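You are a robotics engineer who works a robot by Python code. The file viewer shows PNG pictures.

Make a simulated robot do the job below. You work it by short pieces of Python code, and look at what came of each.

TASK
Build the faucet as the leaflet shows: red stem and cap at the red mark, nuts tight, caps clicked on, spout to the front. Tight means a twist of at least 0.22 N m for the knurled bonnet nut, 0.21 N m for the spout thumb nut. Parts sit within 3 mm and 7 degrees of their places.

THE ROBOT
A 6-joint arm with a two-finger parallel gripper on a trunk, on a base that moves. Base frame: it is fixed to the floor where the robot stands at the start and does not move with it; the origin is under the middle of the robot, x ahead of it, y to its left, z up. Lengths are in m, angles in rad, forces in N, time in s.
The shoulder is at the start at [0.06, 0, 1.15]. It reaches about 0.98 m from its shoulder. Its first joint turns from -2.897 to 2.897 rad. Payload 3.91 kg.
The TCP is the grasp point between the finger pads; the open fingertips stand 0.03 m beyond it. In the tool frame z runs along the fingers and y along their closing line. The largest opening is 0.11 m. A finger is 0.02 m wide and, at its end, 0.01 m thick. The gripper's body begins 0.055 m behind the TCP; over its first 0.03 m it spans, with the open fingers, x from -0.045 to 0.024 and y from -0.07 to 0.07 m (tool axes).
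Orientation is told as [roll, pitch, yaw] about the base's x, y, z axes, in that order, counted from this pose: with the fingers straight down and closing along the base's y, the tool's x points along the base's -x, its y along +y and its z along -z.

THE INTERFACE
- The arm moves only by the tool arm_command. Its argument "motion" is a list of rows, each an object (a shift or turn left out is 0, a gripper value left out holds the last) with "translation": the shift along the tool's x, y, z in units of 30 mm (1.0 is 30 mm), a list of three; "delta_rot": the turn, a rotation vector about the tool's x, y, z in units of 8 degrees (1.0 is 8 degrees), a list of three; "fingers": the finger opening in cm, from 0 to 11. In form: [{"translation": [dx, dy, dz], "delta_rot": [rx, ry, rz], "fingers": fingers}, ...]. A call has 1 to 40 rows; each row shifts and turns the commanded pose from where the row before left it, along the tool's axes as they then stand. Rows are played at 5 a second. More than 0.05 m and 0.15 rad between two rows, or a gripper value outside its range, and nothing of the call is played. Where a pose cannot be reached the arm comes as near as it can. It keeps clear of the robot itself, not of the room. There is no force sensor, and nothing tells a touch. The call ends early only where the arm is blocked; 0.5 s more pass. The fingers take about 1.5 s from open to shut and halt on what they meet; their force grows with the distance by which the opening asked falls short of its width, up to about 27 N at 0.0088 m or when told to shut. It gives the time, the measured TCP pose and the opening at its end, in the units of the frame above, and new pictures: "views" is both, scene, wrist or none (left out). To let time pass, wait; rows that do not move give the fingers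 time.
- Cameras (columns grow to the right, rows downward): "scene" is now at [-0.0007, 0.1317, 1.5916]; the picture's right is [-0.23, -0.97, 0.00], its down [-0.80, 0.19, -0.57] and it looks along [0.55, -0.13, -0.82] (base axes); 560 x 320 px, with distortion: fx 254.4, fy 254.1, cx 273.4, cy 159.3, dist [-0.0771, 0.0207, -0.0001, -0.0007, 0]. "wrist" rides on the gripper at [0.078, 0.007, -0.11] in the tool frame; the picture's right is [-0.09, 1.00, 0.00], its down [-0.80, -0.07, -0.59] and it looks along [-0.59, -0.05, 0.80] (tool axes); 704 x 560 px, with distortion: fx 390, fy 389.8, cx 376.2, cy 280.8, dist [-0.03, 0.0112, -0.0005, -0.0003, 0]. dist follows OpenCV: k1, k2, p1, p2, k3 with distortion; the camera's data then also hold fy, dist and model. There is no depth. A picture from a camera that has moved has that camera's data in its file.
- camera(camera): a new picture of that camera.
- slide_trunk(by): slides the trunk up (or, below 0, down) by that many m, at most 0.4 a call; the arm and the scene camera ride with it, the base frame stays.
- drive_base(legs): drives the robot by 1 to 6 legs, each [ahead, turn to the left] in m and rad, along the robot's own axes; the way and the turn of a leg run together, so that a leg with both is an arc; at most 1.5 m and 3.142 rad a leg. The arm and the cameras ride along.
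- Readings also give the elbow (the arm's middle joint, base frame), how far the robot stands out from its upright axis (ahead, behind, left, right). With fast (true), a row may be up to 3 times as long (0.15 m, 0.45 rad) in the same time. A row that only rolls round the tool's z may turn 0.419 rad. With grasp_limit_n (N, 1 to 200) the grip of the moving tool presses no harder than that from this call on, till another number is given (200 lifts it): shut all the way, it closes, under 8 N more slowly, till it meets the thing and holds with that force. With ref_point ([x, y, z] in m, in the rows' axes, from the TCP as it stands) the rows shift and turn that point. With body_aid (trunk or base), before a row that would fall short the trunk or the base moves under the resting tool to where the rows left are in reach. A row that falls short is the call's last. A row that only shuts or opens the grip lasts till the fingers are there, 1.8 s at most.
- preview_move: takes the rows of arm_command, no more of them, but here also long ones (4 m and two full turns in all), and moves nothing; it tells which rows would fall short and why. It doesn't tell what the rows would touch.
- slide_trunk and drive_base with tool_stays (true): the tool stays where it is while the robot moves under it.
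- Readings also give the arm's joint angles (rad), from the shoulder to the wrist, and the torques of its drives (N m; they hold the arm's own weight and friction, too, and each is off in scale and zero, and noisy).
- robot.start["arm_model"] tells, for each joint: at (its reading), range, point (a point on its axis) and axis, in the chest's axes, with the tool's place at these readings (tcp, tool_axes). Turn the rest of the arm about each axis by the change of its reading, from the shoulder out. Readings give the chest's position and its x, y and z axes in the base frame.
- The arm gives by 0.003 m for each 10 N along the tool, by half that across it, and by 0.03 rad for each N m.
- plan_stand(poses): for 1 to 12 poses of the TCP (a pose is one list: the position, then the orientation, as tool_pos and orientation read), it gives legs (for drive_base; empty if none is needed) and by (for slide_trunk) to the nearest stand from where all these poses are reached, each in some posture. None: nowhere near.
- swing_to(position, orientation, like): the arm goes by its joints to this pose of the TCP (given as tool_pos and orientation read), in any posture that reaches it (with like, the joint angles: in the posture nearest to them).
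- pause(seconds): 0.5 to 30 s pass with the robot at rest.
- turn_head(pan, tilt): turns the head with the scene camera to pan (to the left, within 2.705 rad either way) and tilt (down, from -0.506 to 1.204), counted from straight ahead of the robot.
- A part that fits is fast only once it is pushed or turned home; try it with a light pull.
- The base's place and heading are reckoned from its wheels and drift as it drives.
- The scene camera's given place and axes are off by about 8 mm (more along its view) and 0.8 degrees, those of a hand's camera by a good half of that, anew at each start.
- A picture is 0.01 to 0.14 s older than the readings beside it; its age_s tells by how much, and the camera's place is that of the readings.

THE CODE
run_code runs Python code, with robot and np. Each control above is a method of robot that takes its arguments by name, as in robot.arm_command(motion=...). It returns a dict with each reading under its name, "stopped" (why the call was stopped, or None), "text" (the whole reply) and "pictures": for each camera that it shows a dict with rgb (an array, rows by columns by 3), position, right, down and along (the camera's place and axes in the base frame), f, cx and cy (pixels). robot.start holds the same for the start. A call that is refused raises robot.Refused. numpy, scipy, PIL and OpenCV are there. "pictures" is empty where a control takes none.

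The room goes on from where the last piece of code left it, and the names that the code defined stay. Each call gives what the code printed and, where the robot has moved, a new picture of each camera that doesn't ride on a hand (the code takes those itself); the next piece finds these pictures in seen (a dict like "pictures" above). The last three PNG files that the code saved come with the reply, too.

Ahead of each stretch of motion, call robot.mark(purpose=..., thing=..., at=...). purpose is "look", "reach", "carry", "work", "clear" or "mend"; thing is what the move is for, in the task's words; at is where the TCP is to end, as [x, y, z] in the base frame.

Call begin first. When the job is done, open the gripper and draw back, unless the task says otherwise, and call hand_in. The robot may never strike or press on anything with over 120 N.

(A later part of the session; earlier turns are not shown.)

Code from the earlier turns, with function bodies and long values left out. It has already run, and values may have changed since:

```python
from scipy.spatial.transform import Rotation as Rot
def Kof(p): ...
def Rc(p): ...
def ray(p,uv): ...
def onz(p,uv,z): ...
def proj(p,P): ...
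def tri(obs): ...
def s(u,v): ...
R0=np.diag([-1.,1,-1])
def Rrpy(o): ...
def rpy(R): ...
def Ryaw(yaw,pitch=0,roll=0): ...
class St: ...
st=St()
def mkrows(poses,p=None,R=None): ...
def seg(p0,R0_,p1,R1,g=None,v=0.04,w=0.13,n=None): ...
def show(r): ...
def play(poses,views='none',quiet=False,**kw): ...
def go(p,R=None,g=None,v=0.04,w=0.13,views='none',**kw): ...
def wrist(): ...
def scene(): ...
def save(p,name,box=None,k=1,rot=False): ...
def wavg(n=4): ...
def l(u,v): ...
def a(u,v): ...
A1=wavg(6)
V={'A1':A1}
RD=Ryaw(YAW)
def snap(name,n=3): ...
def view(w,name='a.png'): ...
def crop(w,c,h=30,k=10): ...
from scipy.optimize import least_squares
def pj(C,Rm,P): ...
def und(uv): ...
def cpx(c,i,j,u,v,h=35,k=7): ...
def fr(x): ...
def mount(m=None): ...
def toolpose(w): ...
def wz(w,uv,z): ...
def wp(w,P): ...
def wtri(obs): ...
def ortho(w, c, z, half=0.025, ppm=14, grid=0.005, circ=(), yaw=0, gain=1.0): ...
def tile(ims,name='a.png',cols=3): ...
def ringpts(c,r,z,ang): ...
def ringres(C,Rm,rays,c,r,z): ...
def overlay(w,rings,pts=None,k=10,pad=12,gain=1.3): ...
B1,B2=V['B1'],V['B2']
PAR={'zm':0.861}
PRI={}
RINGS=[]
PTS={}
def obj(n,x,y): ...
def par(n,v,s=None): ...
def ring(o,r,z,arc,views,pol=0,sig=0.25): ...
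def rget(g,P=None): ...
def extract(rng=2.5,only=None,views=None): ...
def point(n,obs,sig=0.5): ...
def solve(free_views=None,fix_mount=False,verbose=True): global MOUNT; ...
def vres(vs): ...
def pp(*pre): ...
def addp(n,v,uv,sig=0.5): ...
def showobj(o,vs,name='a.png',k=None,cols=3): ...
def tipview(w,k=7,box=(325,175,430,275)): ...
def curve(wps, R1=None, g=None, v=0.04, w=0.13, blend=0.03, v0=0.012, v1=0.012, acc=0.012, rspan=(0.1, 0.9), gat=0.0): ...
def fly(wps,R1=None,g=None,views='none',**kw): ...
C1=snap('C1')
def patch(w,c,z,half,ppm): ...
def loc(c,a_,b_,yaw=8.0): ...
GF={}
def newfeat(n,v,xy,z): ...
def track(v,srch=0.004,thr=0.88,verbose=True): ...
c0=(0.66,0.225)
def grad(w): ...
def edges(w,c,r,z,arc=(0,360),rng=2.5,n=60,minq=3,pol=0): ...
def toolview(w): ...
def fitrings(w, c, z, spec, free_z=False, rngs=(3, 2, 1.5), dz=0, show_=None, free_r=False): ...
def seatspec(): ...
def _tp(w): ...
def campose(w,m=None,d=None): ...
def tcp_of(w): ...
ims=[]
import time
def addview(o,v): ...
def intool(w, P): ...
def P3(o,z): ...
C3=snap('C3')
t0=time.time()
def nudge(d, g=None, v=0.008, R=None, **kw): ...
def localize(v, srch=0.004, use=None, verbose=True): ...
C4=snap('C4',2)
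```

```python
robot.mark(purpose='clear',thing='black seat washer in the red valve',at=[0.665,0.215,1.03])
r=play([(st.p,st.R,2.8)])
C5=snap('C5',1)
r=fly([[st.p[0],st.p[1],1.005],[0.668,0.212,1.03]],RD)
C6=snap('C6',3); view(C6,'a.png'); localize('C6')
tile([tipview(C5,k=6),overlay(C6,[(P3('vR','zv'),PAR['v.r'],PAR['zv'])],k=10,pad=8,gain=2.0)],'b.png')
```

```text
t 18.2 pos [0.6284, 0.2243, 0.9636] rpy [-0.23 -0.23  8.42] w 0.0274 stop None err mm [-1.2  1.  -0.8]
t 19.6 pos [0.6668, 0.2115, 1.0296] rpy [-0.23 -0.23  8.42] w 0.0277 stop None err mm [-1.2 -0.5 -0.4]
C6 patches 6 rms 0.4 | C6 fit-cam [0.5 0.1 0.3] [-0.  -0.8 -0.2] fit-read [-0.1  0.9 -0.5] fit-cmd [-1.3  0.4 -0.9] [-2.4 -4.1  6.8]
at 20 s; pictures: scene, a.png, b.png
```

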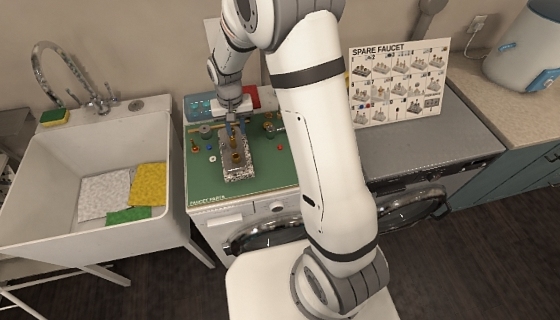

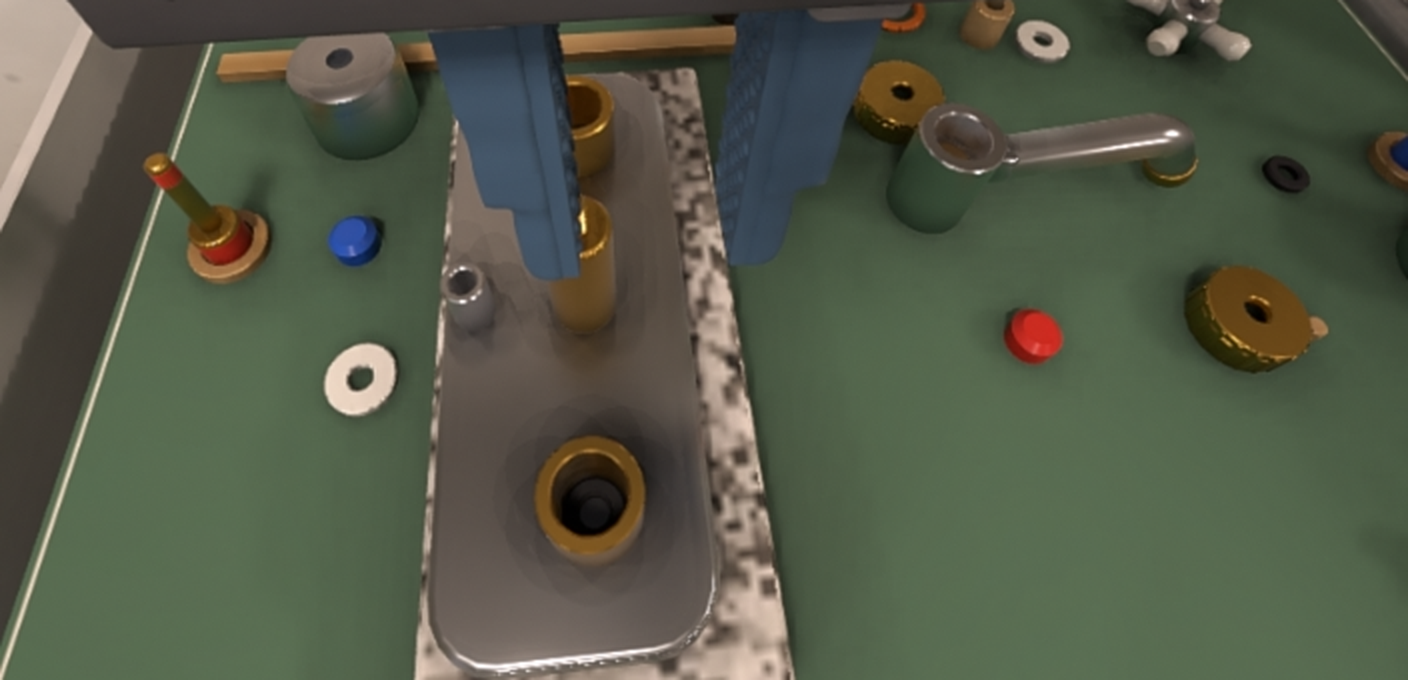

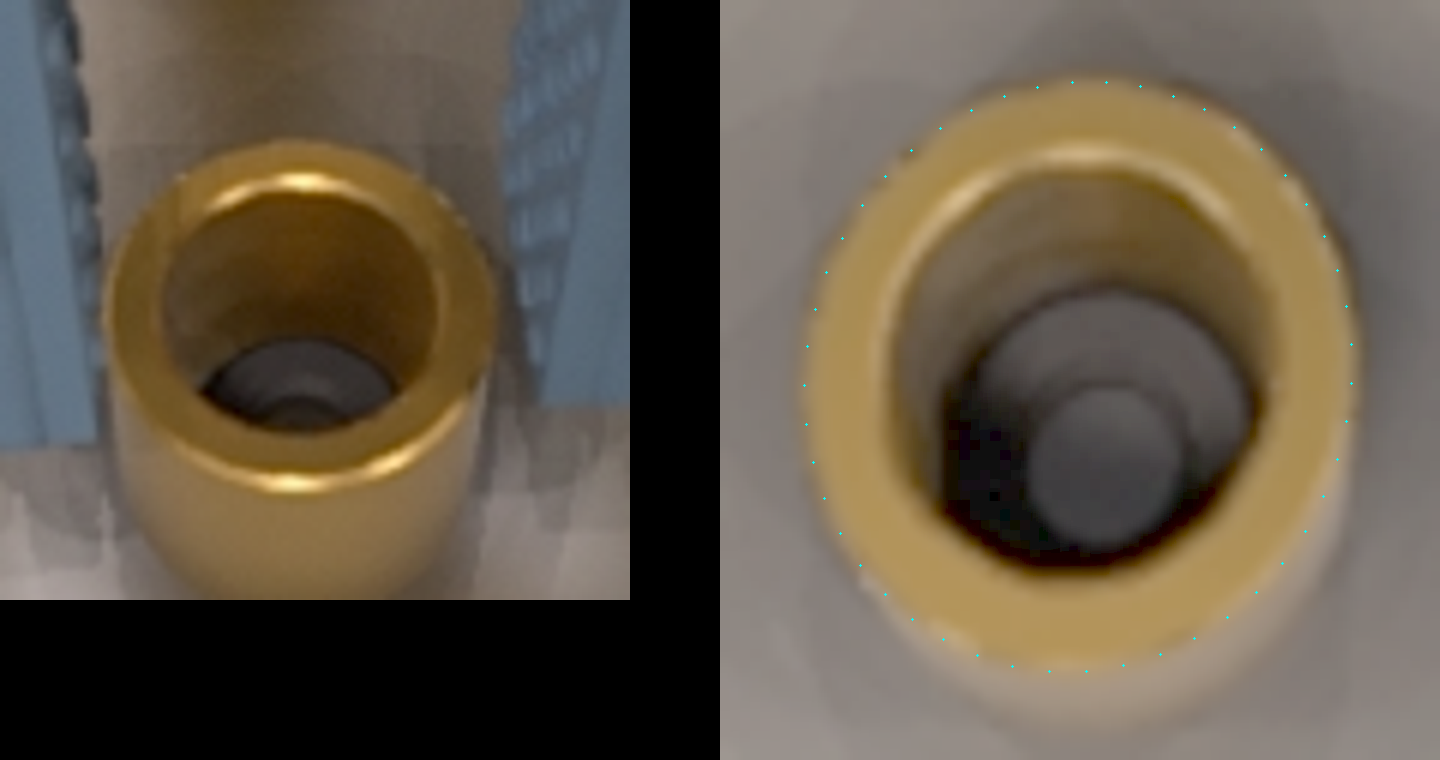

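```python
addp('capR','C6',a(1038,330)); addp('nut1','C6',a(1259,310)); addp('ww1p','C6',a(360,378),0.4); addp('capB','C6',a(351,234)); addp('stemRtop','C6',a(157,162),0.6); addp('sock','C6',a(464,283),0.6); addp('ww2p','C6',a(1043,40)); addp('peg1','C6',a(1320,326))
for i,a_ in enumerate([0.03,0.045,0.06,0.075,0.09,0.105,0.12,0.133]): newfeat('k%d'%i,'C6',loc(c0,a_,-0.0385+0.0008*i/7),0.8915)
track('A1')
for n in list(GF):
    if n.startswith('k'): PRI[n+'.Z']=(0.8915,0.002)
addview('vR','C6'); addview('seat2','C6'); addview('seat2','C1')
extract(2.5,views=['C6','C1']); solve(); extract(2,views=['C6','C1']); solve()
pp('v','zv','zm','seat2','stemR','sock','ww','cap','k0','k4','k7')
print('stemB top',wz(C1,a(1315,37),PAR['stemRtop.Z']),'base',wz(C1,a(1232,118),PAR['zm']+0.003))
```

```text
A1 tracked 21
chi2 308.3 n 1305 mount [ -0.6989   1.1198  -1.33    -2.5505 -10.1167  -5.035 ] +- [0.41 0.29 0.5  2.08 1.66 1.17] F [0.8533 9.298 ]
chi2 308.7 n 1306 mount [ -0.7028   1.1179  -1.3316  -2.5239 -10.1069  -5.0371] +- [0.41 0.29 0.5  2.08 1.66 1.17] F [0.8532 9.2978]
zm 863.06±0.68, capR.X 703.42±0.48, capR.Y 72.62±0.34, capR.Z 871.51±0.62, ww2p.X 854.24±0.98, ww2p.Y 31.64±0.56, ww2p.Z 865.78±1.08, seat2.x 783.90±0.58, seat2.y -56.74±0.40, ww1p.X 673.84±0.77, ww1p.Y 314.14±0.75, ww1p.Z 863.95±1.52, capB.X 726.70±1.16, capB.Y 330.13±1.01, capB.Z 870.86±1.84, stemRtop.X 721.05±1.91, stemRtop.Y 378.29±2.61, stemRtop.Z 924.29±2.99, sock.X 681.02±1.00, sock.Y 265.37±0.84, sock.Z 934.05±1.90, vR.x 628.79±0.42, vR.y 224.22±0.26, zv 932.87±0.63, v.r 13.49±0.07, v.ri 9.61±0.06, vB.x 747.78±0.67, vB.y 242.65±0.36, k0.X 694.98±0.57, k0.Y 190.95±0.31, k0.Z 891.59±0.95, k4.X 754.33±0.75, k4.Y 199.76±0.36, k4.Z 891.62±1.00, k7.X 796.58±0.90, k7.Y 206.05±0.40, k7.Z 891.82±1.03
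stemB top [ 0.7912 -0.113   0.9243] base [ 0.7935 -0.1154  0.8661]
at 20 s; pictures: none, as the robot has not moved
```

```python
robot.mark(purpose='reach',thing='second black seat washer',at=[0.784,-0.0567,0.8935])
r=fly([[0.7845,-0.0575,0.99],[0.7845,-0.0575,0.912]],RD,blend=0.05,v1=0.008)
D1=snap('D1'); view(D1,'a.png'); ims=[]
X,e,n=fitrings(D1,P3('seat2','zm'),PAR['zm'],seatspec(),rngs=(5,3,2,1.5),show_=ims); print(X,e,n,intool(D1,X))
X2,e,n=fitrings(D1,X,PAR['zm'],seatspec(),True); print(X2,e,n,intool(D1,X2)); tile(ims,'b.png'); vres(['D1']) if 'd' in D1 else print(tcp_of(D1)[0])
```

```text
t 22.2 pos [0.7855, -0.0564, 0.9112] rpy [-0.23 -0.23  8.42] w 0.0277 stop None err mm [ 1.   1.1 -0.8]
[ 0.783  -0.0575  0.8631] 0.24 106 [ -1.85   0.59 -47.96]
[ 0.7835 -0.0574  0.8621] 0.21 106 [ -1.39   0.55 -48.96]
[ 0.7848 -0.0576  0.911 ]
at 22 s; pictures: scene, a.png, b.png
```

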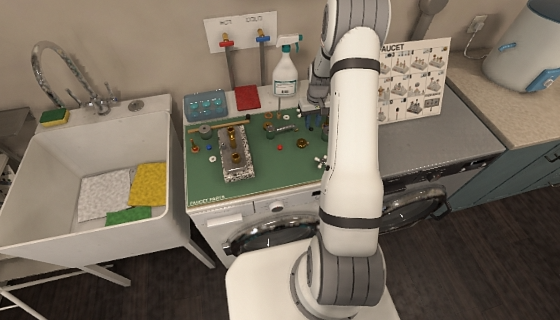

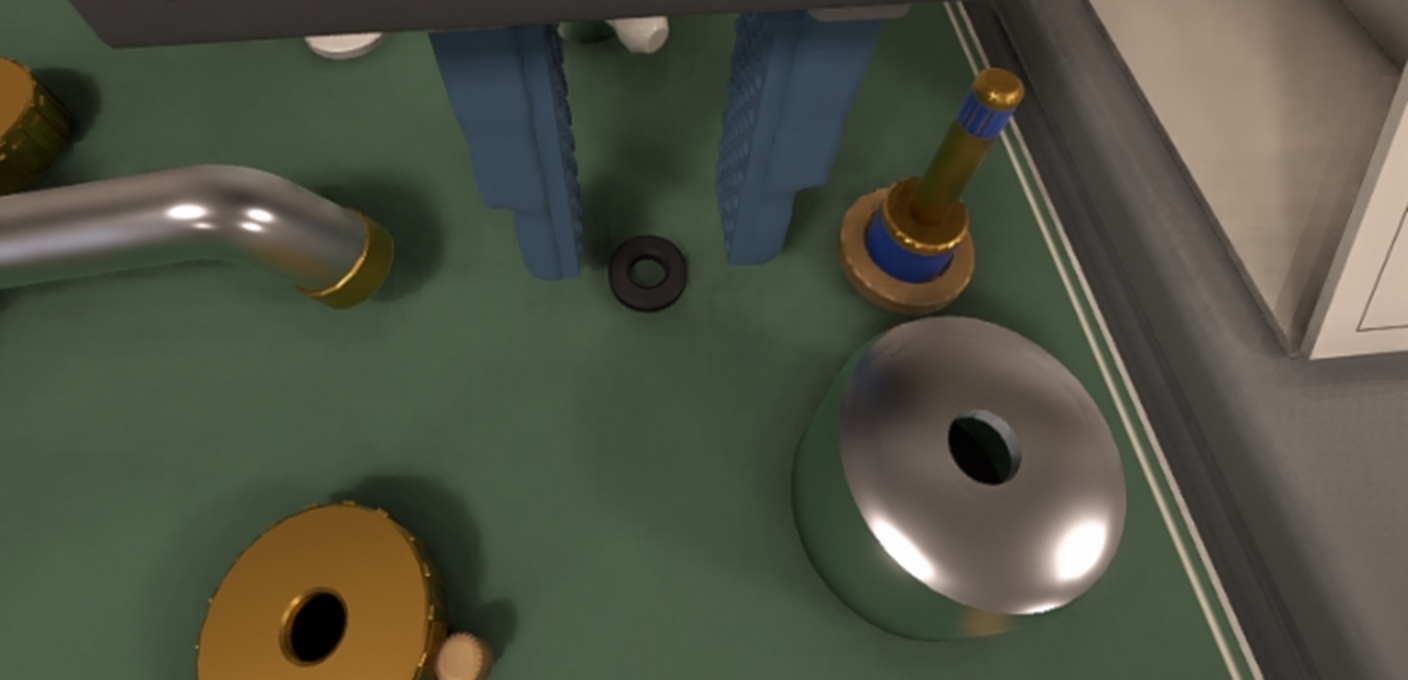

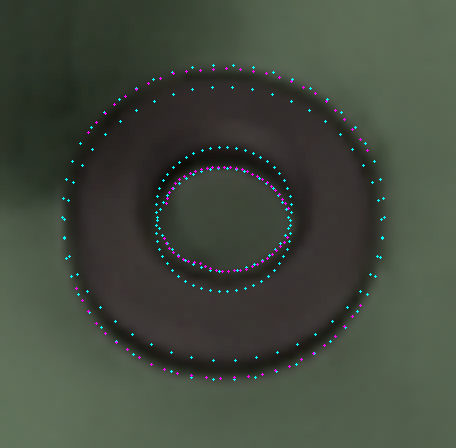

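```python
r=nudge([-1.6,0.55,-18.0],v=0.01)
D2=snap('D2',2); print(fitrings(toolview(D2),(0,0),-0.03,seatspec(),False),fitrings(toolview(D2),(0,0),-0.03,seatspec(),True))
r=play([(st.p,st.R,0)],grasp_limit_n=8)
assert 0.016<r['gripper_width']<0.0185
robot.mark(purpose='carry',thing='black seat washer to the blue valve',at=[0.748,0.2427,0.964])
r=fly([[st.p[0],st.p[1],1.0],[0.7485,0.2425,1.02],[0.7485,0.2425,0.985]],RD,blend=0.04,v1=0.008)
D3=snap('D3'); view(D3,'a.png'); localize('D3')
print(fitrings(toolview(D3),(0,0),-0.03,seatspec(),False))
tile([overlay(D3,[(P3('vB','zv'),PAR['v.r'],PAR['zv']),(P3('vB','zv'),PAR['v.ri'],PAR['zv'])],k=8,pad=25)],'b.png')
```

```text
t 23.1 pos [0.7829, -0.056, 0.893] rpy [-0.23 -0.23  8.42] w 0.0277 stop None err mm [ 0.1  1.2 -1. ]
(array([ 0.0013, -0.0008, -0.03  ]), 0.34, 103) (array([ 0.0015, -0.0008, -0.0304]), 0.33, 103)
t 24.4 pos [0.7838, -0.0572, 0.894] rpy [-0.11 -0.11  8.02] w 0.0172 stop None err mm [ 1. -0.  0.]
t 27.4 pos [0.7479, 0.2444, 0.983] rpy [-0.23 -0.11  8.08] w 0.0172 stop None err mm [-0.6  1.9 -2. ]
D3 patches 7 rms 0.46 | D3 fit-cam [ 0.5 -0.9 -0. ] [-0.6  0.8  0.8] fit-read [-0.2 -1.3  0.4] fit-cmd [-0.8  0.6 -1.6] [-4.4 -3.2  0.5]
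(array([ 0.0014, -0.0001, -0.03  ]), 0.36, 107)
at 27 s; pictures: scene, a.png, b.png
```

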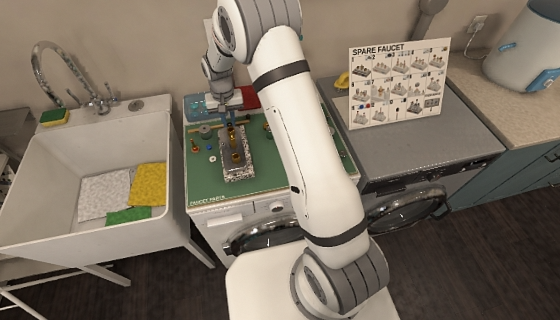

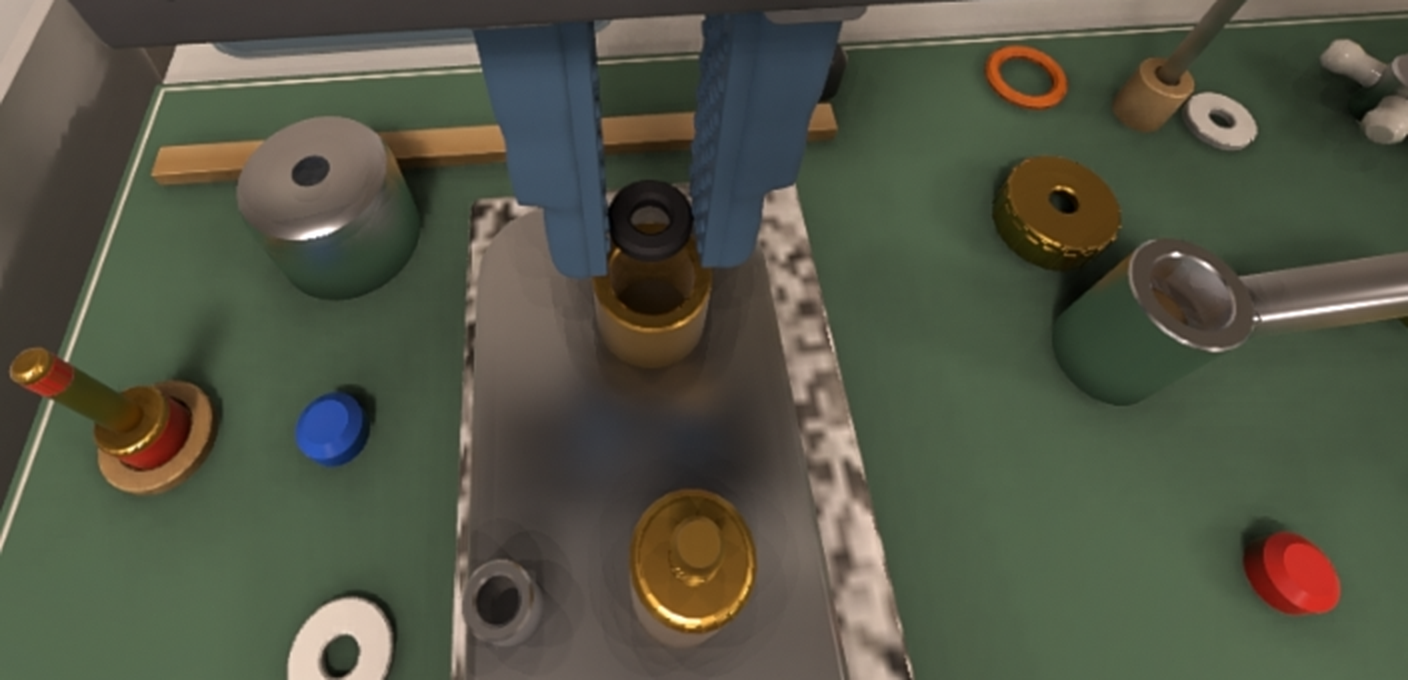

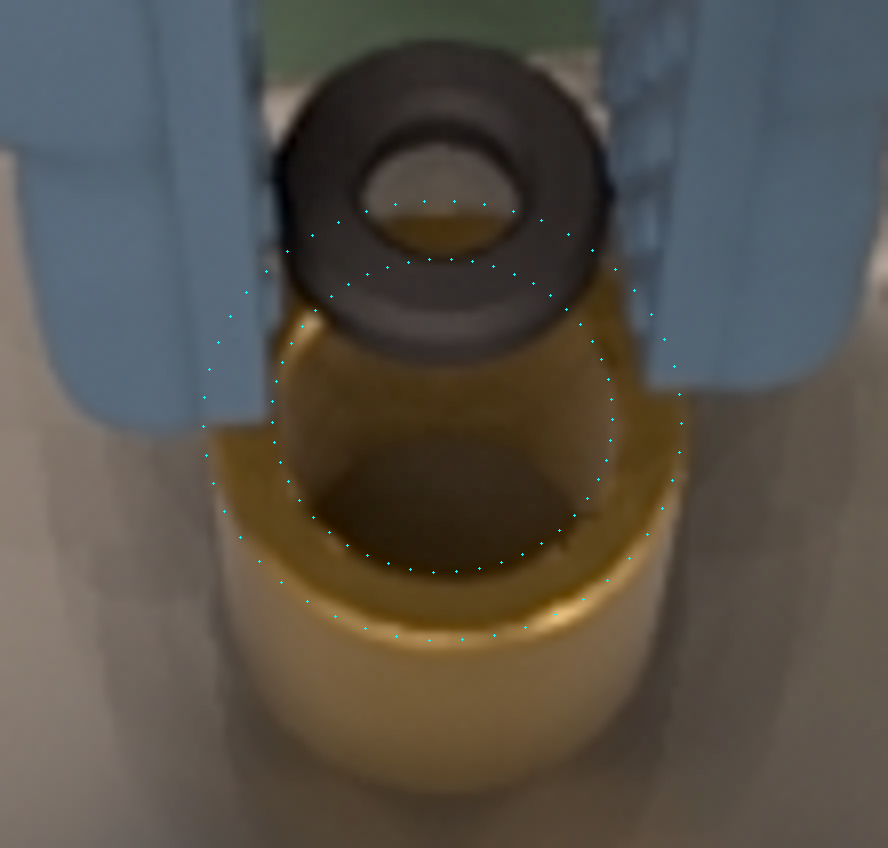

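```python
addp('capR','D3',a(1301,580),0.7); addp('ww1p','D3',a(341,655),0.5); addp('capB','D3',a(327,428)); addp('stemRtop','D3',a(31,366),0.7); addp('sock','D3',a(498,601),0.7); addp('ww2p','D3',a(1221,120))
addp('nut1','D1',a(314,626),0.8); addp('peg1','D1',a(461,657),0.8); addview('seat2','D1')
ring('vB','v.ri','zv',(-80,80),['D3'],1,0.35)
point('stud',[('C1',a(370,122)),('D3',a(698,541))],0.6)
point('nut2',[('A1',a(646,148)),('C6',a(902,91)),('D3',a(1063,199))],0.6)
point('oring',[('A1',a(663,79)),('D3',a(1026,77))],0.6)
point('slv1',[('A1',a(1060,246)),('C1',a(1326,171)),('D1',a(985,446))],0.6)
point('slv2',[('C6',a(339,58)),('D3',a(310,170))],0.6)
point('stemBtop',[('C1',a(1315,37)),('D1',a(998,86))],0.7)
extract(3,views=['D3','D1']); solve(); extract(2,views=['D3','D1']); solve()
pp('v','zv','zm','stem','sock','stud','nut2','oring','slv','ww'); vres(['D1','D3'])
print('bore in tool',intool(D3,P3('vB','zv')))
```

```text
chi2 388.5 n 1470 mount [-0.8508  0.953  -1.6289 -0.7947 -9.1519 -5.199 ] +- [0.37 0.25 0.48 1.66 1.44 1.09] F [0.8951 9.2979]
chi2 377.1 n 1470 mount [-0.8868  0.9499 -1.6692 -0.4807 -9.1442 -5.2419] +- [0.37 0.25 0.48 1.66 1.44 1.09] F [0.8997 9.2974]
zm 862.46±0.63, ww2p.X 854.56±0.72, ww2p.Y 31.91±0.50, ww2p.Z 864.68±0.84, ww1p.X 673.59±0.52, ww1p.Y 314.52±0.47, ww1p.Z 863.62±0.92, stemRtop.X 720.91±0.82, stemRtop.Y 378.89±1.19, stemRtop.Z 923.94±1.42, sock.X 682.34±0.47, sock.Y 266.99±0.40, sock.Z 930.96±0.93, vR.x 628.46±0.37, vR.y 224.32±0.24, zv 933.24±0.56, v.r 13.50±0.07, v.ri 9.57±0.05, vB.x 747.04±0.47, vB.y 242.65±0.28, stud.X 688.35±0.44, stud.Y 233.55±0.30, stud.Z 971.53±0.80, nut2.X 807.87±0.99, nut2.Y 109.62±0.66, nut2.Z 876.79±1.32, oring.X 871.52±1.46, oring.Y 101.84±0.84, oring.Z 863.93±1.67, slv1.X 740.95±0.59, slv1.Y -110.00±0.62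, slv1.Z 901.10±1.17, slv2.X 789.78±2.47, slv2.Y 345.66±1.98, slv2.Z 900.36±3.54, stemBtop.X 793.73±1.23, stemBtop.Y -114.79±0.91, stemBtop.Z 922.48±1.40
D1 fit-cam [0.4 0.7 0.6] [ 0.7 -1.2 -0.3] fit-read [-0.3 -0.5  0.5] fit-cmd [ 0.7  0.6 -0.3] [-3.6 -4.   7. ]
D3 fit-cam [ 0.4 -0.4  0.1] [-1.   1.   0.8] fit-read [-0.3 -0.9  0.5] fit-cmd [-0.9  1.  -1.5] [-4.8 -3.   0.5]
bore in tool [ -0.76  -0.56 -50.3 ]
at 27 s; pictures: none, as the robot has not moved
```

```python
r=nudge([-2.1,-0.45,-19.0],v=0.008)
D4=snap('D4',2); localize('D4'); print('bore in tool',intool(D4,P3('vB','zv')))
ims=[]
X,e,n=fitrings(D4,P3('vB','zv'),PAR['zv'],[(PAR['v.ri'],0,(-60,60),1),(PAR['v.r'],0,(150,210),-2)],show_=ims); print(X,e,n,intool(D4,X))
tile([overlay(D4,[(P3('vB','zv'),PAR['v.r'],PAR['zv']),(P3('vB','zv'),PAR['v.ri'],PAR['zv'])],k=9,pad=10)]+ims,'a.png')
```

```text
t 28.4 pos [0.745, 0.2428, 0.965] rpy [-0.11 -0.11  8.02] w 0.0172 stop None err mm [-1.5  1.  -1. ]
D4 patches 6 rms 0.17 | D4 fit-cam [0.6 0.3 0.1] [ 0.6 -0.   0.6] fit-read [ 0.7 -0.5  0.4] fit-cmd [-0.8  0.5 -0.6] [-2.5 -2.8  0.5]
bore in tool [  1.35   0.26 -32.19]
[0.7468 0.2424 0.9332] 0.44 33 [  1.09   0.07 -32.19]
at 28 s; pictures: scene, a.png
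```

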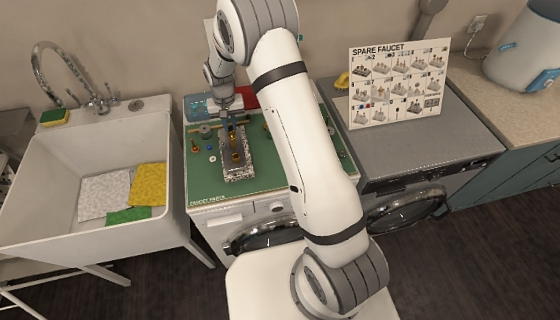

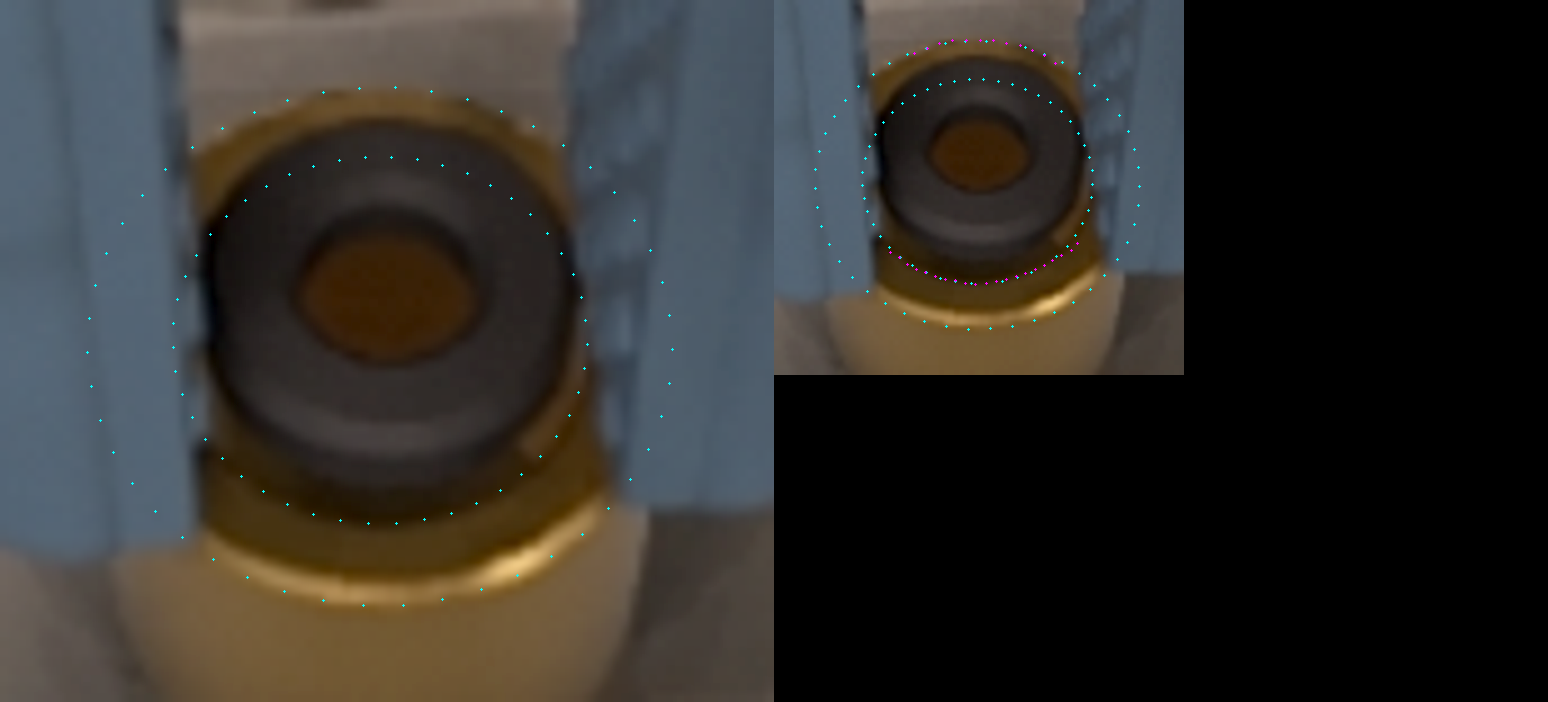

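```python
r=play(seg(st.p,st.R,st.p+st.R@R0@np.array([0,0.0002,-0.0014]),st.R,n=1))
robot.mark(purpose='clear',thing='black seat washer in the blue valve',at=[0.787,0.23,1.03])
r=play([(st.p,st.R,2.8)])
r=fly([[st.p[0],st.p[1],1.005],[0.787,0.232,1.03]],RD)
D6=snap('D6',3); view(D6,'a.png'); localize('D6')
tile([overlay(D6,[(P3('vB','zv'),PAR['v.r'],PAR['zv'])],k=10,pad=8,gain=2.0)],'b.png')
```

```text
t 28.8 pos [0.7467, 0.2427, 0.9641] rpy [-0.11 -0.11  8.08] w 0.0172 stop None err mm [ 0.2  0.7 -0.5]
t 29.4 pos [0.747, 0.2428, 0.9638] rpy [-0.11 -0.11  8.08] w 0.0278 stop None err mm [ 0.5  0.8 -0.8]
t 30.6 pos [0.7866, 0.2344, 1.0298] rpy [-0.11 -0.11  8.08] w 0.0278 stop None err mm [-0.4  2.4 -0.2]
D6 patches 6 rms 0.64 | D6 fit-cam [-0.4 -1.2 -0.1] [ 0.1  0.7 -0.1] fit-read [-0.4 -0.4 -0.3] fit-cmd [-0.8  2.  -0.5] [-3.1 -2.2  0.9]
at 31 s; pictures: scene, a.png, b.png
```

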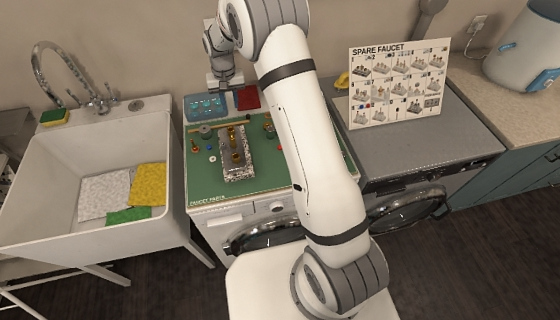

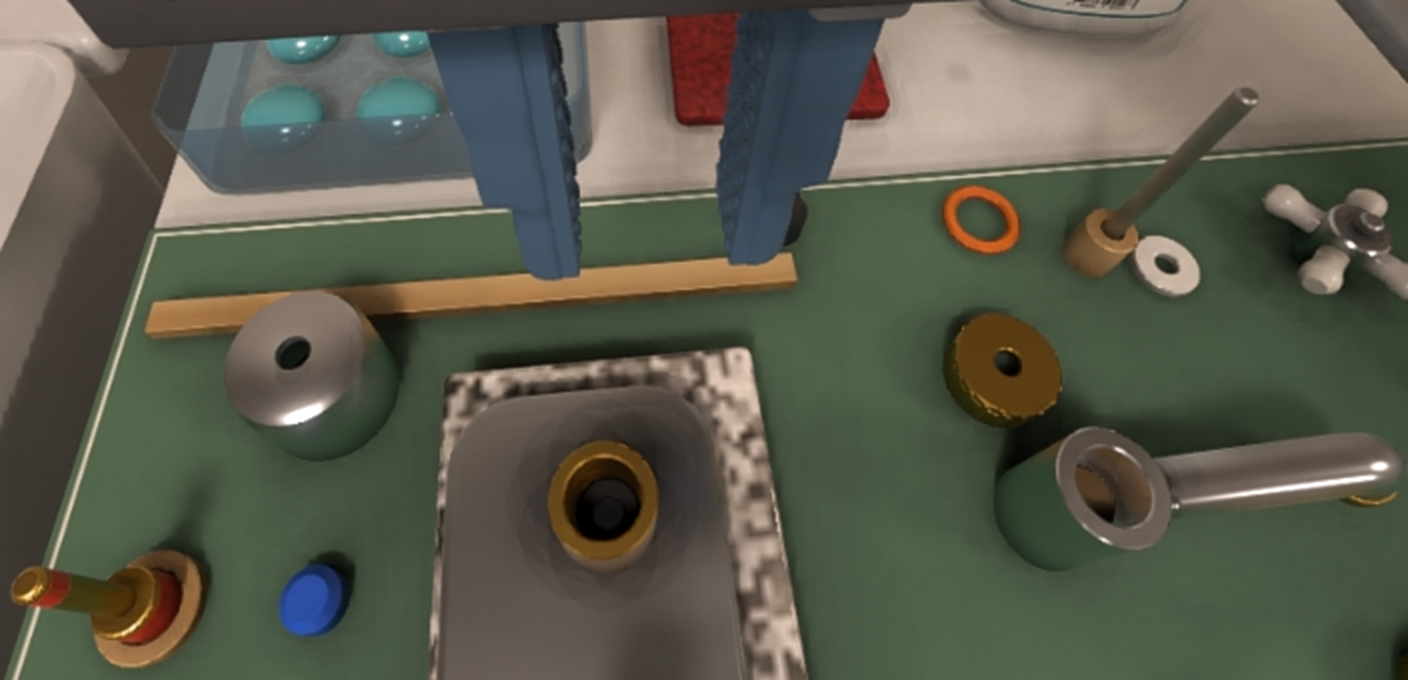

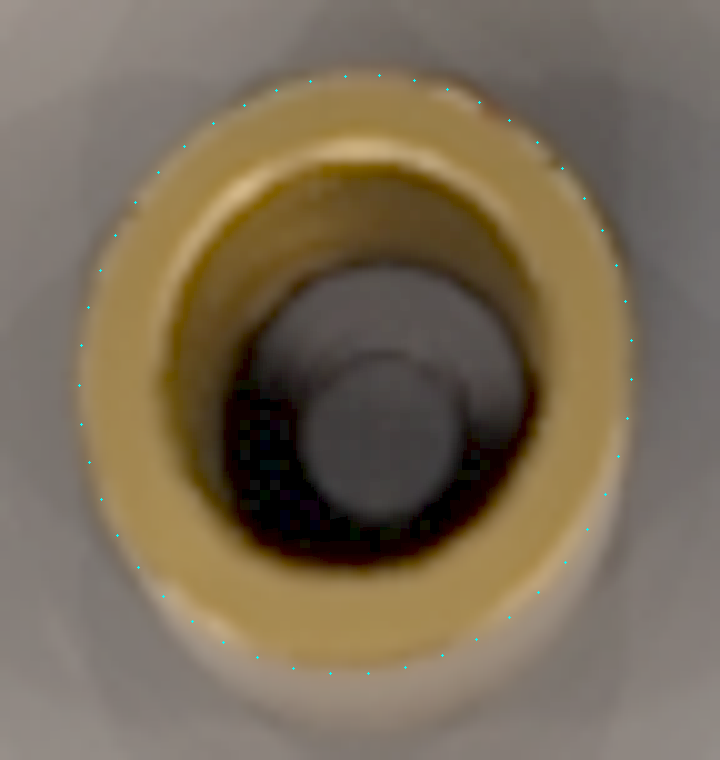

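```python
addp('capB','D6',a(307,602)); addp('stemRtop','D6',a(29,585),0.8); addp('ww2p','D6',a(1166,265)); addp('nut2','D6',a(1008,361)); addp('oring','D6',a(981,219)); addp('slv2','D6',a(293,353))
point('cross2',[('A1',a(881,73)),('D6',a(1370,222))],0.8)
point('rodh',[('A1',a(729,78)),('D3',a(1168,75)),('D6',a(1114,230))],0.8)
addview('vB','D6'); 
for g in RINGS:
    if g['o']=='vB' and g['arc']==(-80,80): g['views'].remove('D6')
extract(2.5,views=['D6']); solve(); pp('v','zv','zm','stem','nut2','oring','slv','ww','cross2','rodh','capB')
def zon(w,uv,xy):
    C,Rm=campose(w); d=Rm@und([uv])[0]; t=(np.array(xy[:2])-C[:2])@d[:2]/(d[:2]@d[:2]); return C+d*t
def Pt(n): return np.array([PAR[n+'.'+k] for k in 'XYZ'])
print('rod top',zon(D6,a(1245,95),Pt('rodh')))
c=Pt('stemBtop')
tile([overlay(D1,[(c,0.004,c[2]),(c,0.004,0.882),(c,0.0088,0.882),(c,0.0088,0.866),(c,0.0145,0.866)],k=7,pad=8),overlay(D3,[(Pt('stemRtop'),r_,z_) for r_,z_ in [(0.004,c[2]),(0.004,0.882),(0.0088,0.882),(0.0088,0.866),(0.0145,0.866)]],k=7,pad=8)],'a.png')
```

```text
chi2 416.0 n 1592 mount [-0.9178  0.9113 -1.6984 -0.2234 -8.8783 -5.4972] +- [0.37 0.25 0.47 1.57 1.39 1.03] F [0.9022 9.2946]
zm 862.34±0.62, ww2p.X 854.74±0.63, ww2p.Y 32.03±0.48, ww2p.Z 864.41±0.79, ww1p.X 673.52±0.47, ww1p.Y 314.71±0.43, ww1p.Z 863.55±0.88, capB.X 724.51±0.53, capB.Y 329.67±0.48, capB.Z 873.51±0.89, stemRtop.X 721.01±0.57, stemRtop.Y 379.37±0.78, stemRtop.Z 923.66±1.00, vR.x 628.41±0.35, vR.y 224.42±0.21, zv 933.15±0.52, v.r 13.55±0.06, v.ri 9.56±0.05, vB.x 747.07±0.40, vB.y 242.76±0.24, nut2.X 807.96±0.72, nut2.Y 109.66±0.56, nut2.Z 876.66±1.12, oring.X 871.86±1.14, oring.Y 101.89±0.75, oring.Z 863.54±1.52, slv1.X 741.05±0.58, slv1.Y -110.02±0.62, slv1.Z 900.98±1.16, slv2.X 788.05±0.85, slv2.Y 344.40±0.80, slv2.Z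 902.72±1.46, stemBtop.X 793.87±1.22, stemBtop.Y -114.79±0.91, stemBtop.Z 922.36±1.40, cross2.X 863.95±1.26, cross2.Y -34.55±1.46, cross2.Z 889.37±1.70, rodh.X 859.24±1.27, rodh.Y 60.51±1.10, rodh.Z 882.69±1.63
rod top [0.8598 0.061  0.9643]
at 31 s; pictures: a.png
```

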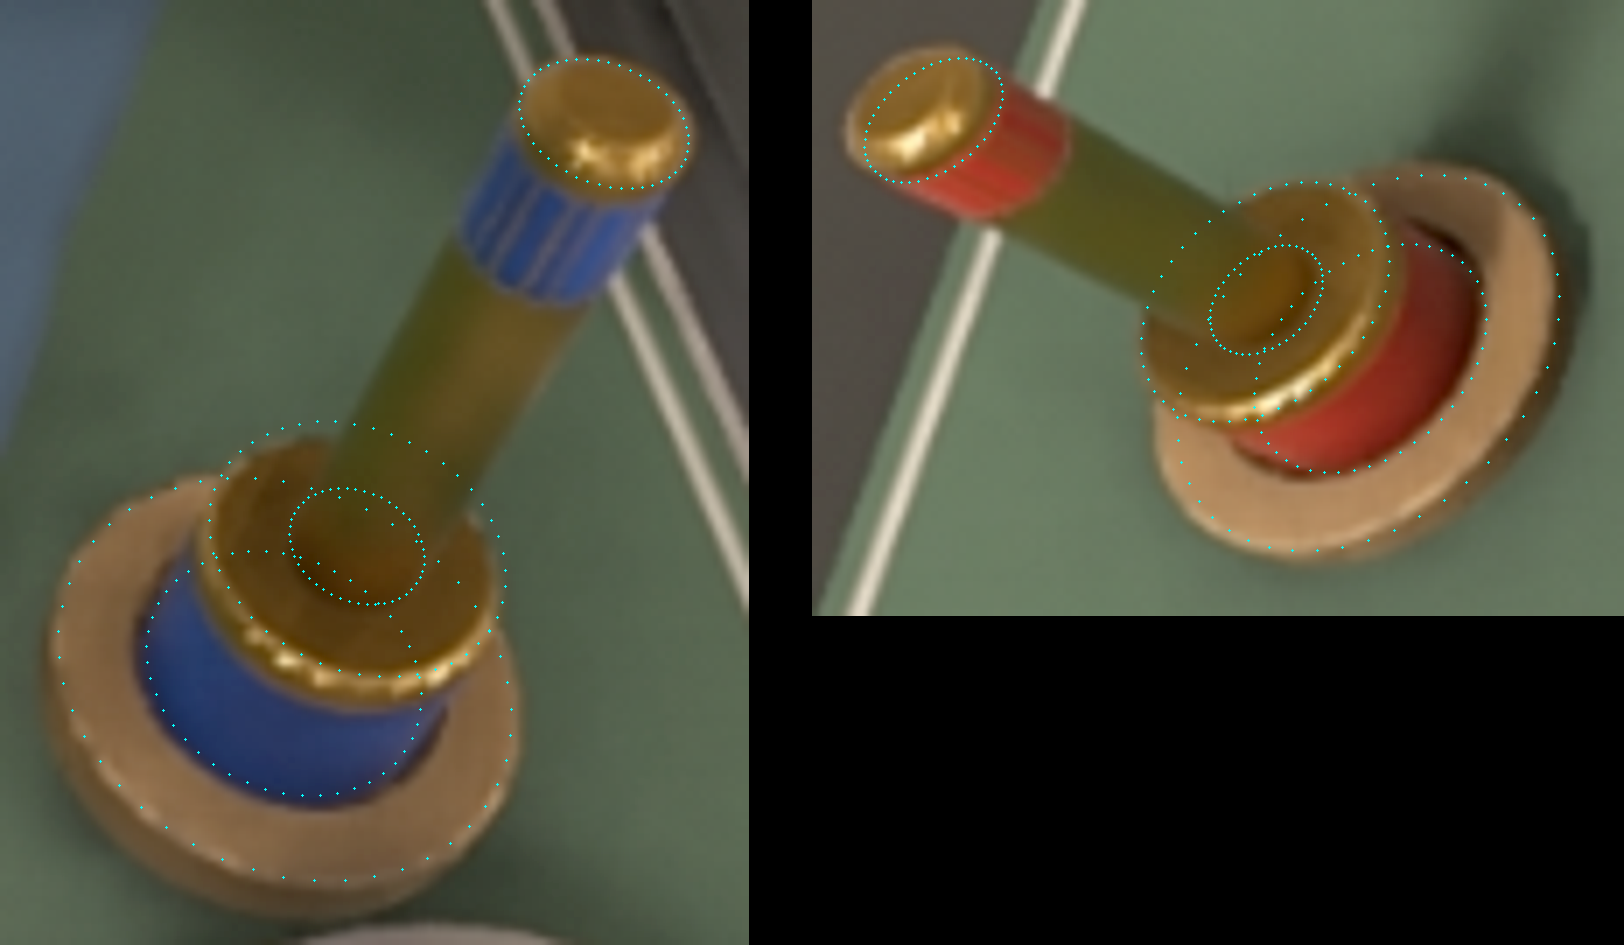

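```python
def plane(w,u1,u2):
    C,Rm=campose(w); d=und([u1,u2])@Rm.T; n=np.cross(d[0],d[1]); n/=np.linalg.norm(n); return n,n@C
pl=[plane(A1,a(1173,237),a(1232,0)),plane(B1,a(1065,219),a(1105,0)),plane(D1,a(1305,357),a(1408,66))]
for z in (0.86,0.95,1.05,1.13):
    A=np.array([p_[0][:2] for p_ in pl]); b=np.array([p_[1]-p_[0][2]*z for p_ in pl]); print(z,np.linalg.lstsq(A,b,rcond=None)[0])
robot.mark(purpose='reach',thing='blue stem',at=[0.7937,-0.1148,0.922])
r=fly([[0.7935,-0.1155,1.02],[0.7935,-0.1155,0.964]],RD,g=2.4,blend=0.04,v1=0.008)
E1=snap('E1'); view(E1,'a.png')
c=Pt('stemBtop'); tile([overlay(E1,[(c,0.004,c[2]),(c,0.004,0.881),(c,0.0087,0.881),(c,0.0087,0.866),(c,0.0145,0.866)],k=9,pad=12)],'b.png')
```

```text
0.86 [ 0.7822 -0.207 ]
0.95 [ 0.8362 -0.1995]
1.05 [ 0.8963 -0.1911]
1.13 [ 0.9443 -0.1843]
t 33.7 pos [0.7941, -0.114, 0.9626] rpy [-0.17 -0.17  8.19] w 0.025 stop None err mm [ 0.6  1.5 -1.4]
at 34 s; pictures: scene, a.png, b.png
```

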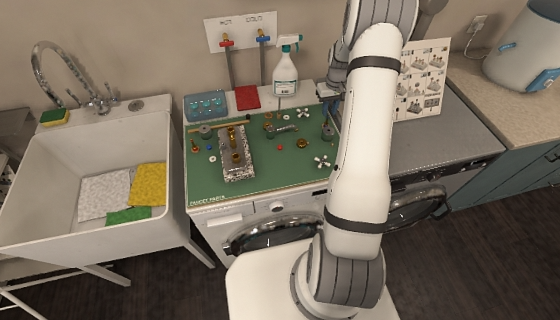

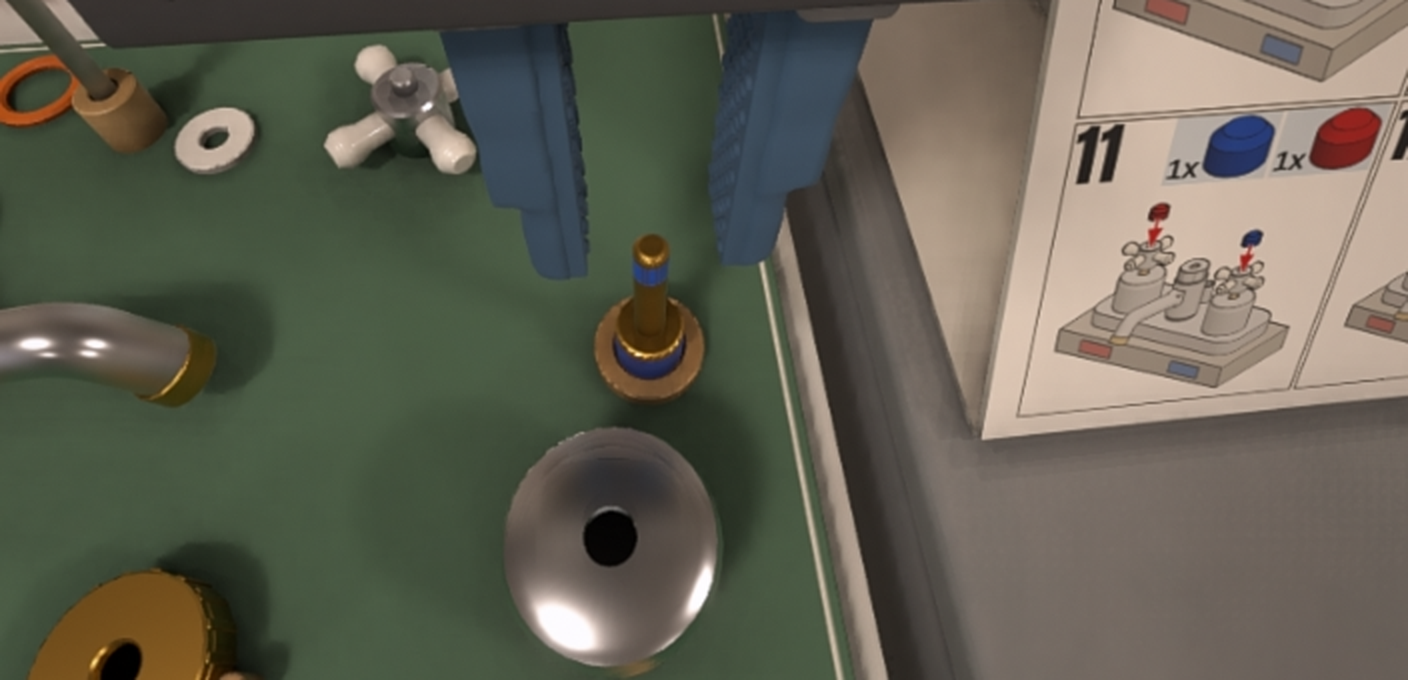

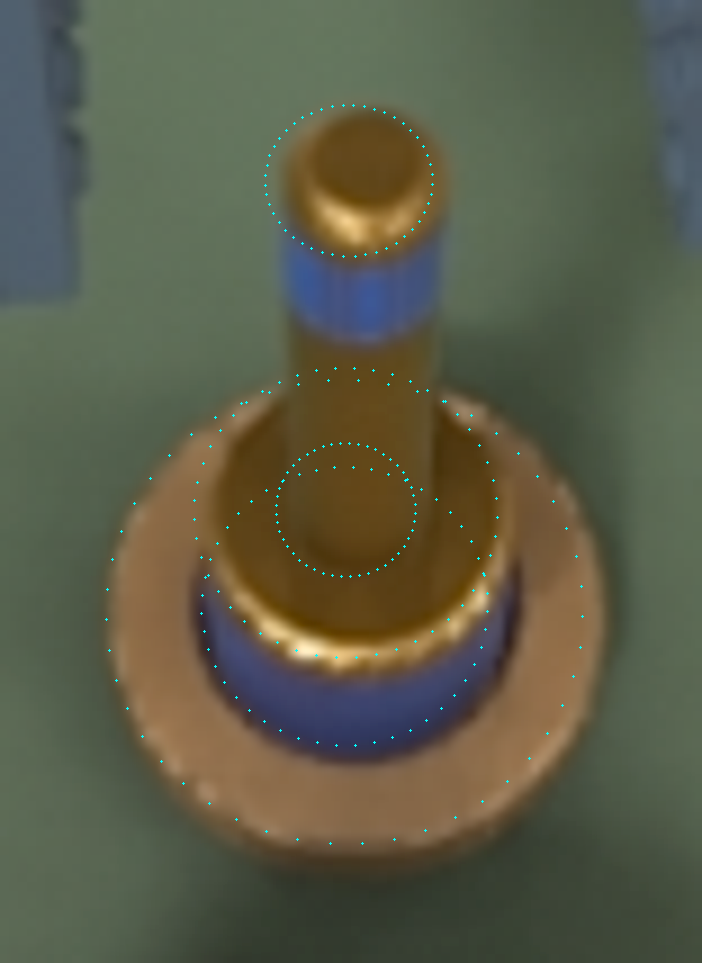

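```python
addp('ww2p','E1',a(215,140)); addp('cross2','E1',a(401,76),0.8); addp('slv1','E1',a(610,537)); addp('stemBtop','E1',a(651,249),0.7); addp('rodh','E1',a(101,88),0.8)
solve(); pp('zm','stemB','ww2','slv1','cross2'); vres(['E1'])
print(intool(E1,Pt('stemBtop')))
ims=[]
X=fitrings(E1,Pt('stemBtop'),0.865,[(0.0150,0,(-130,130),-2)],show_=ims,free_r=True); print(X,intool(E1,X[0][:3]))
tile(ims,'a.png')
```

```text
chi2 422.7 n 1614 mount [-0.9135  0.8833 -1.7096 -0.2066 -8.6935 -5.5624] +- [0.36 0.23 0.47 1.55 1.31 0.98] F [0.9043 9.2944]
zm 862.28±0.59, ww2p.X 854.94±0.53, ww2p.Y 31.83±0.39, ww2p.Z 863.98±0.66, slv1.X 741.12±0.46, slv1.Y -110.00±0.39, slv1.Z 901.03±0.89, stemBtop.X 794.23±0.68, stemBtop.Y -114.97±0.45, stemBtop.Z 922.08±0.89, cross2.X 864.33±0.70, cross2.Y -34.55±0.52, cross2.Z 889.56±0.85
E1 fit-cam [0.  0.7 0.2] [-0.6 -1.4 -0. ] fit-read [-0.5 -0.6 -0.1] fit-cmd [ 0.1  0.9 -1.5] [-1.3 -2.2  3.1]
[  0.5   -0.37 -40.47]
(array([ 0.7938, -0.115 ,  0.865 ,  0.0007]), 0.21, 52) [ -0.02  -0.22 -97.55]
at 34 s; pictures: a.png
```

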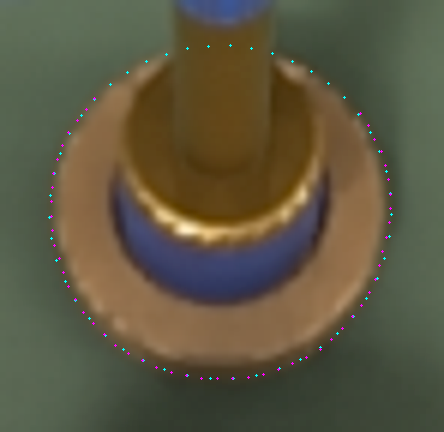

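```python
r=fly([st.p+np.array([0.0003,-0.0003,-0.041])],RD,v=0.02,v1=0.008)
E2=snap('E2',2)
r=play([(st.p,st.R,0)],grasp_limit_n=20)
E3=snap('E3',2)
assert 0.005<r['gripper_width']<0.010
robot.mark(purpose='carry',thing='blue stem to the blue valve',at=[0.747,0.2428,0.975])
r=fly([[st.p[0],st.p[1],1.03],[0.7478,0.242,1.04],[0.7478,0.242,1.008]],RD,blend=0.04,v0=0.008,v1=0.008)
E4=snap('E4'); view(E4,'a.png'); localize('E4')
bx=(325,130,430,300)
tile([tipview(E2,5,bx),tipview(E3,5,bx),tipview(E4,5,bx)],'b.png')
```

```text
t 35.3 pos [0.7951, -0.1137, 0.923] rpy [-0.06 -0.06  8.19] w 0.025 stop None err mm [1.3 2.1 0. ]
t 36.3 pos [0.7948, -0.1136, 0.9228] rpy [-0.17 -0.17  8.19] w 0.0072 stop None err mm [ 1.   2.2 -0.2]
t 39.8 pos [0.7471, 0.2426, 1.0058] rpy [-0.17 -0.06  8.19] w 0.0072 stop None err mm [-0.7  0.6 -2.2]
E4 patches 8 rms 0.18 | E4 fit-cam [ 0.5 -1.1 -0.2] [-1.3 -0.4 -0.3] fit-read [-1.   0.  -0.3] fit-cmd [-1.7  0.6 -2.5] [-2.2 -0.4  3.1]
at 40 s; pictures: scene, a.png, b.png
```

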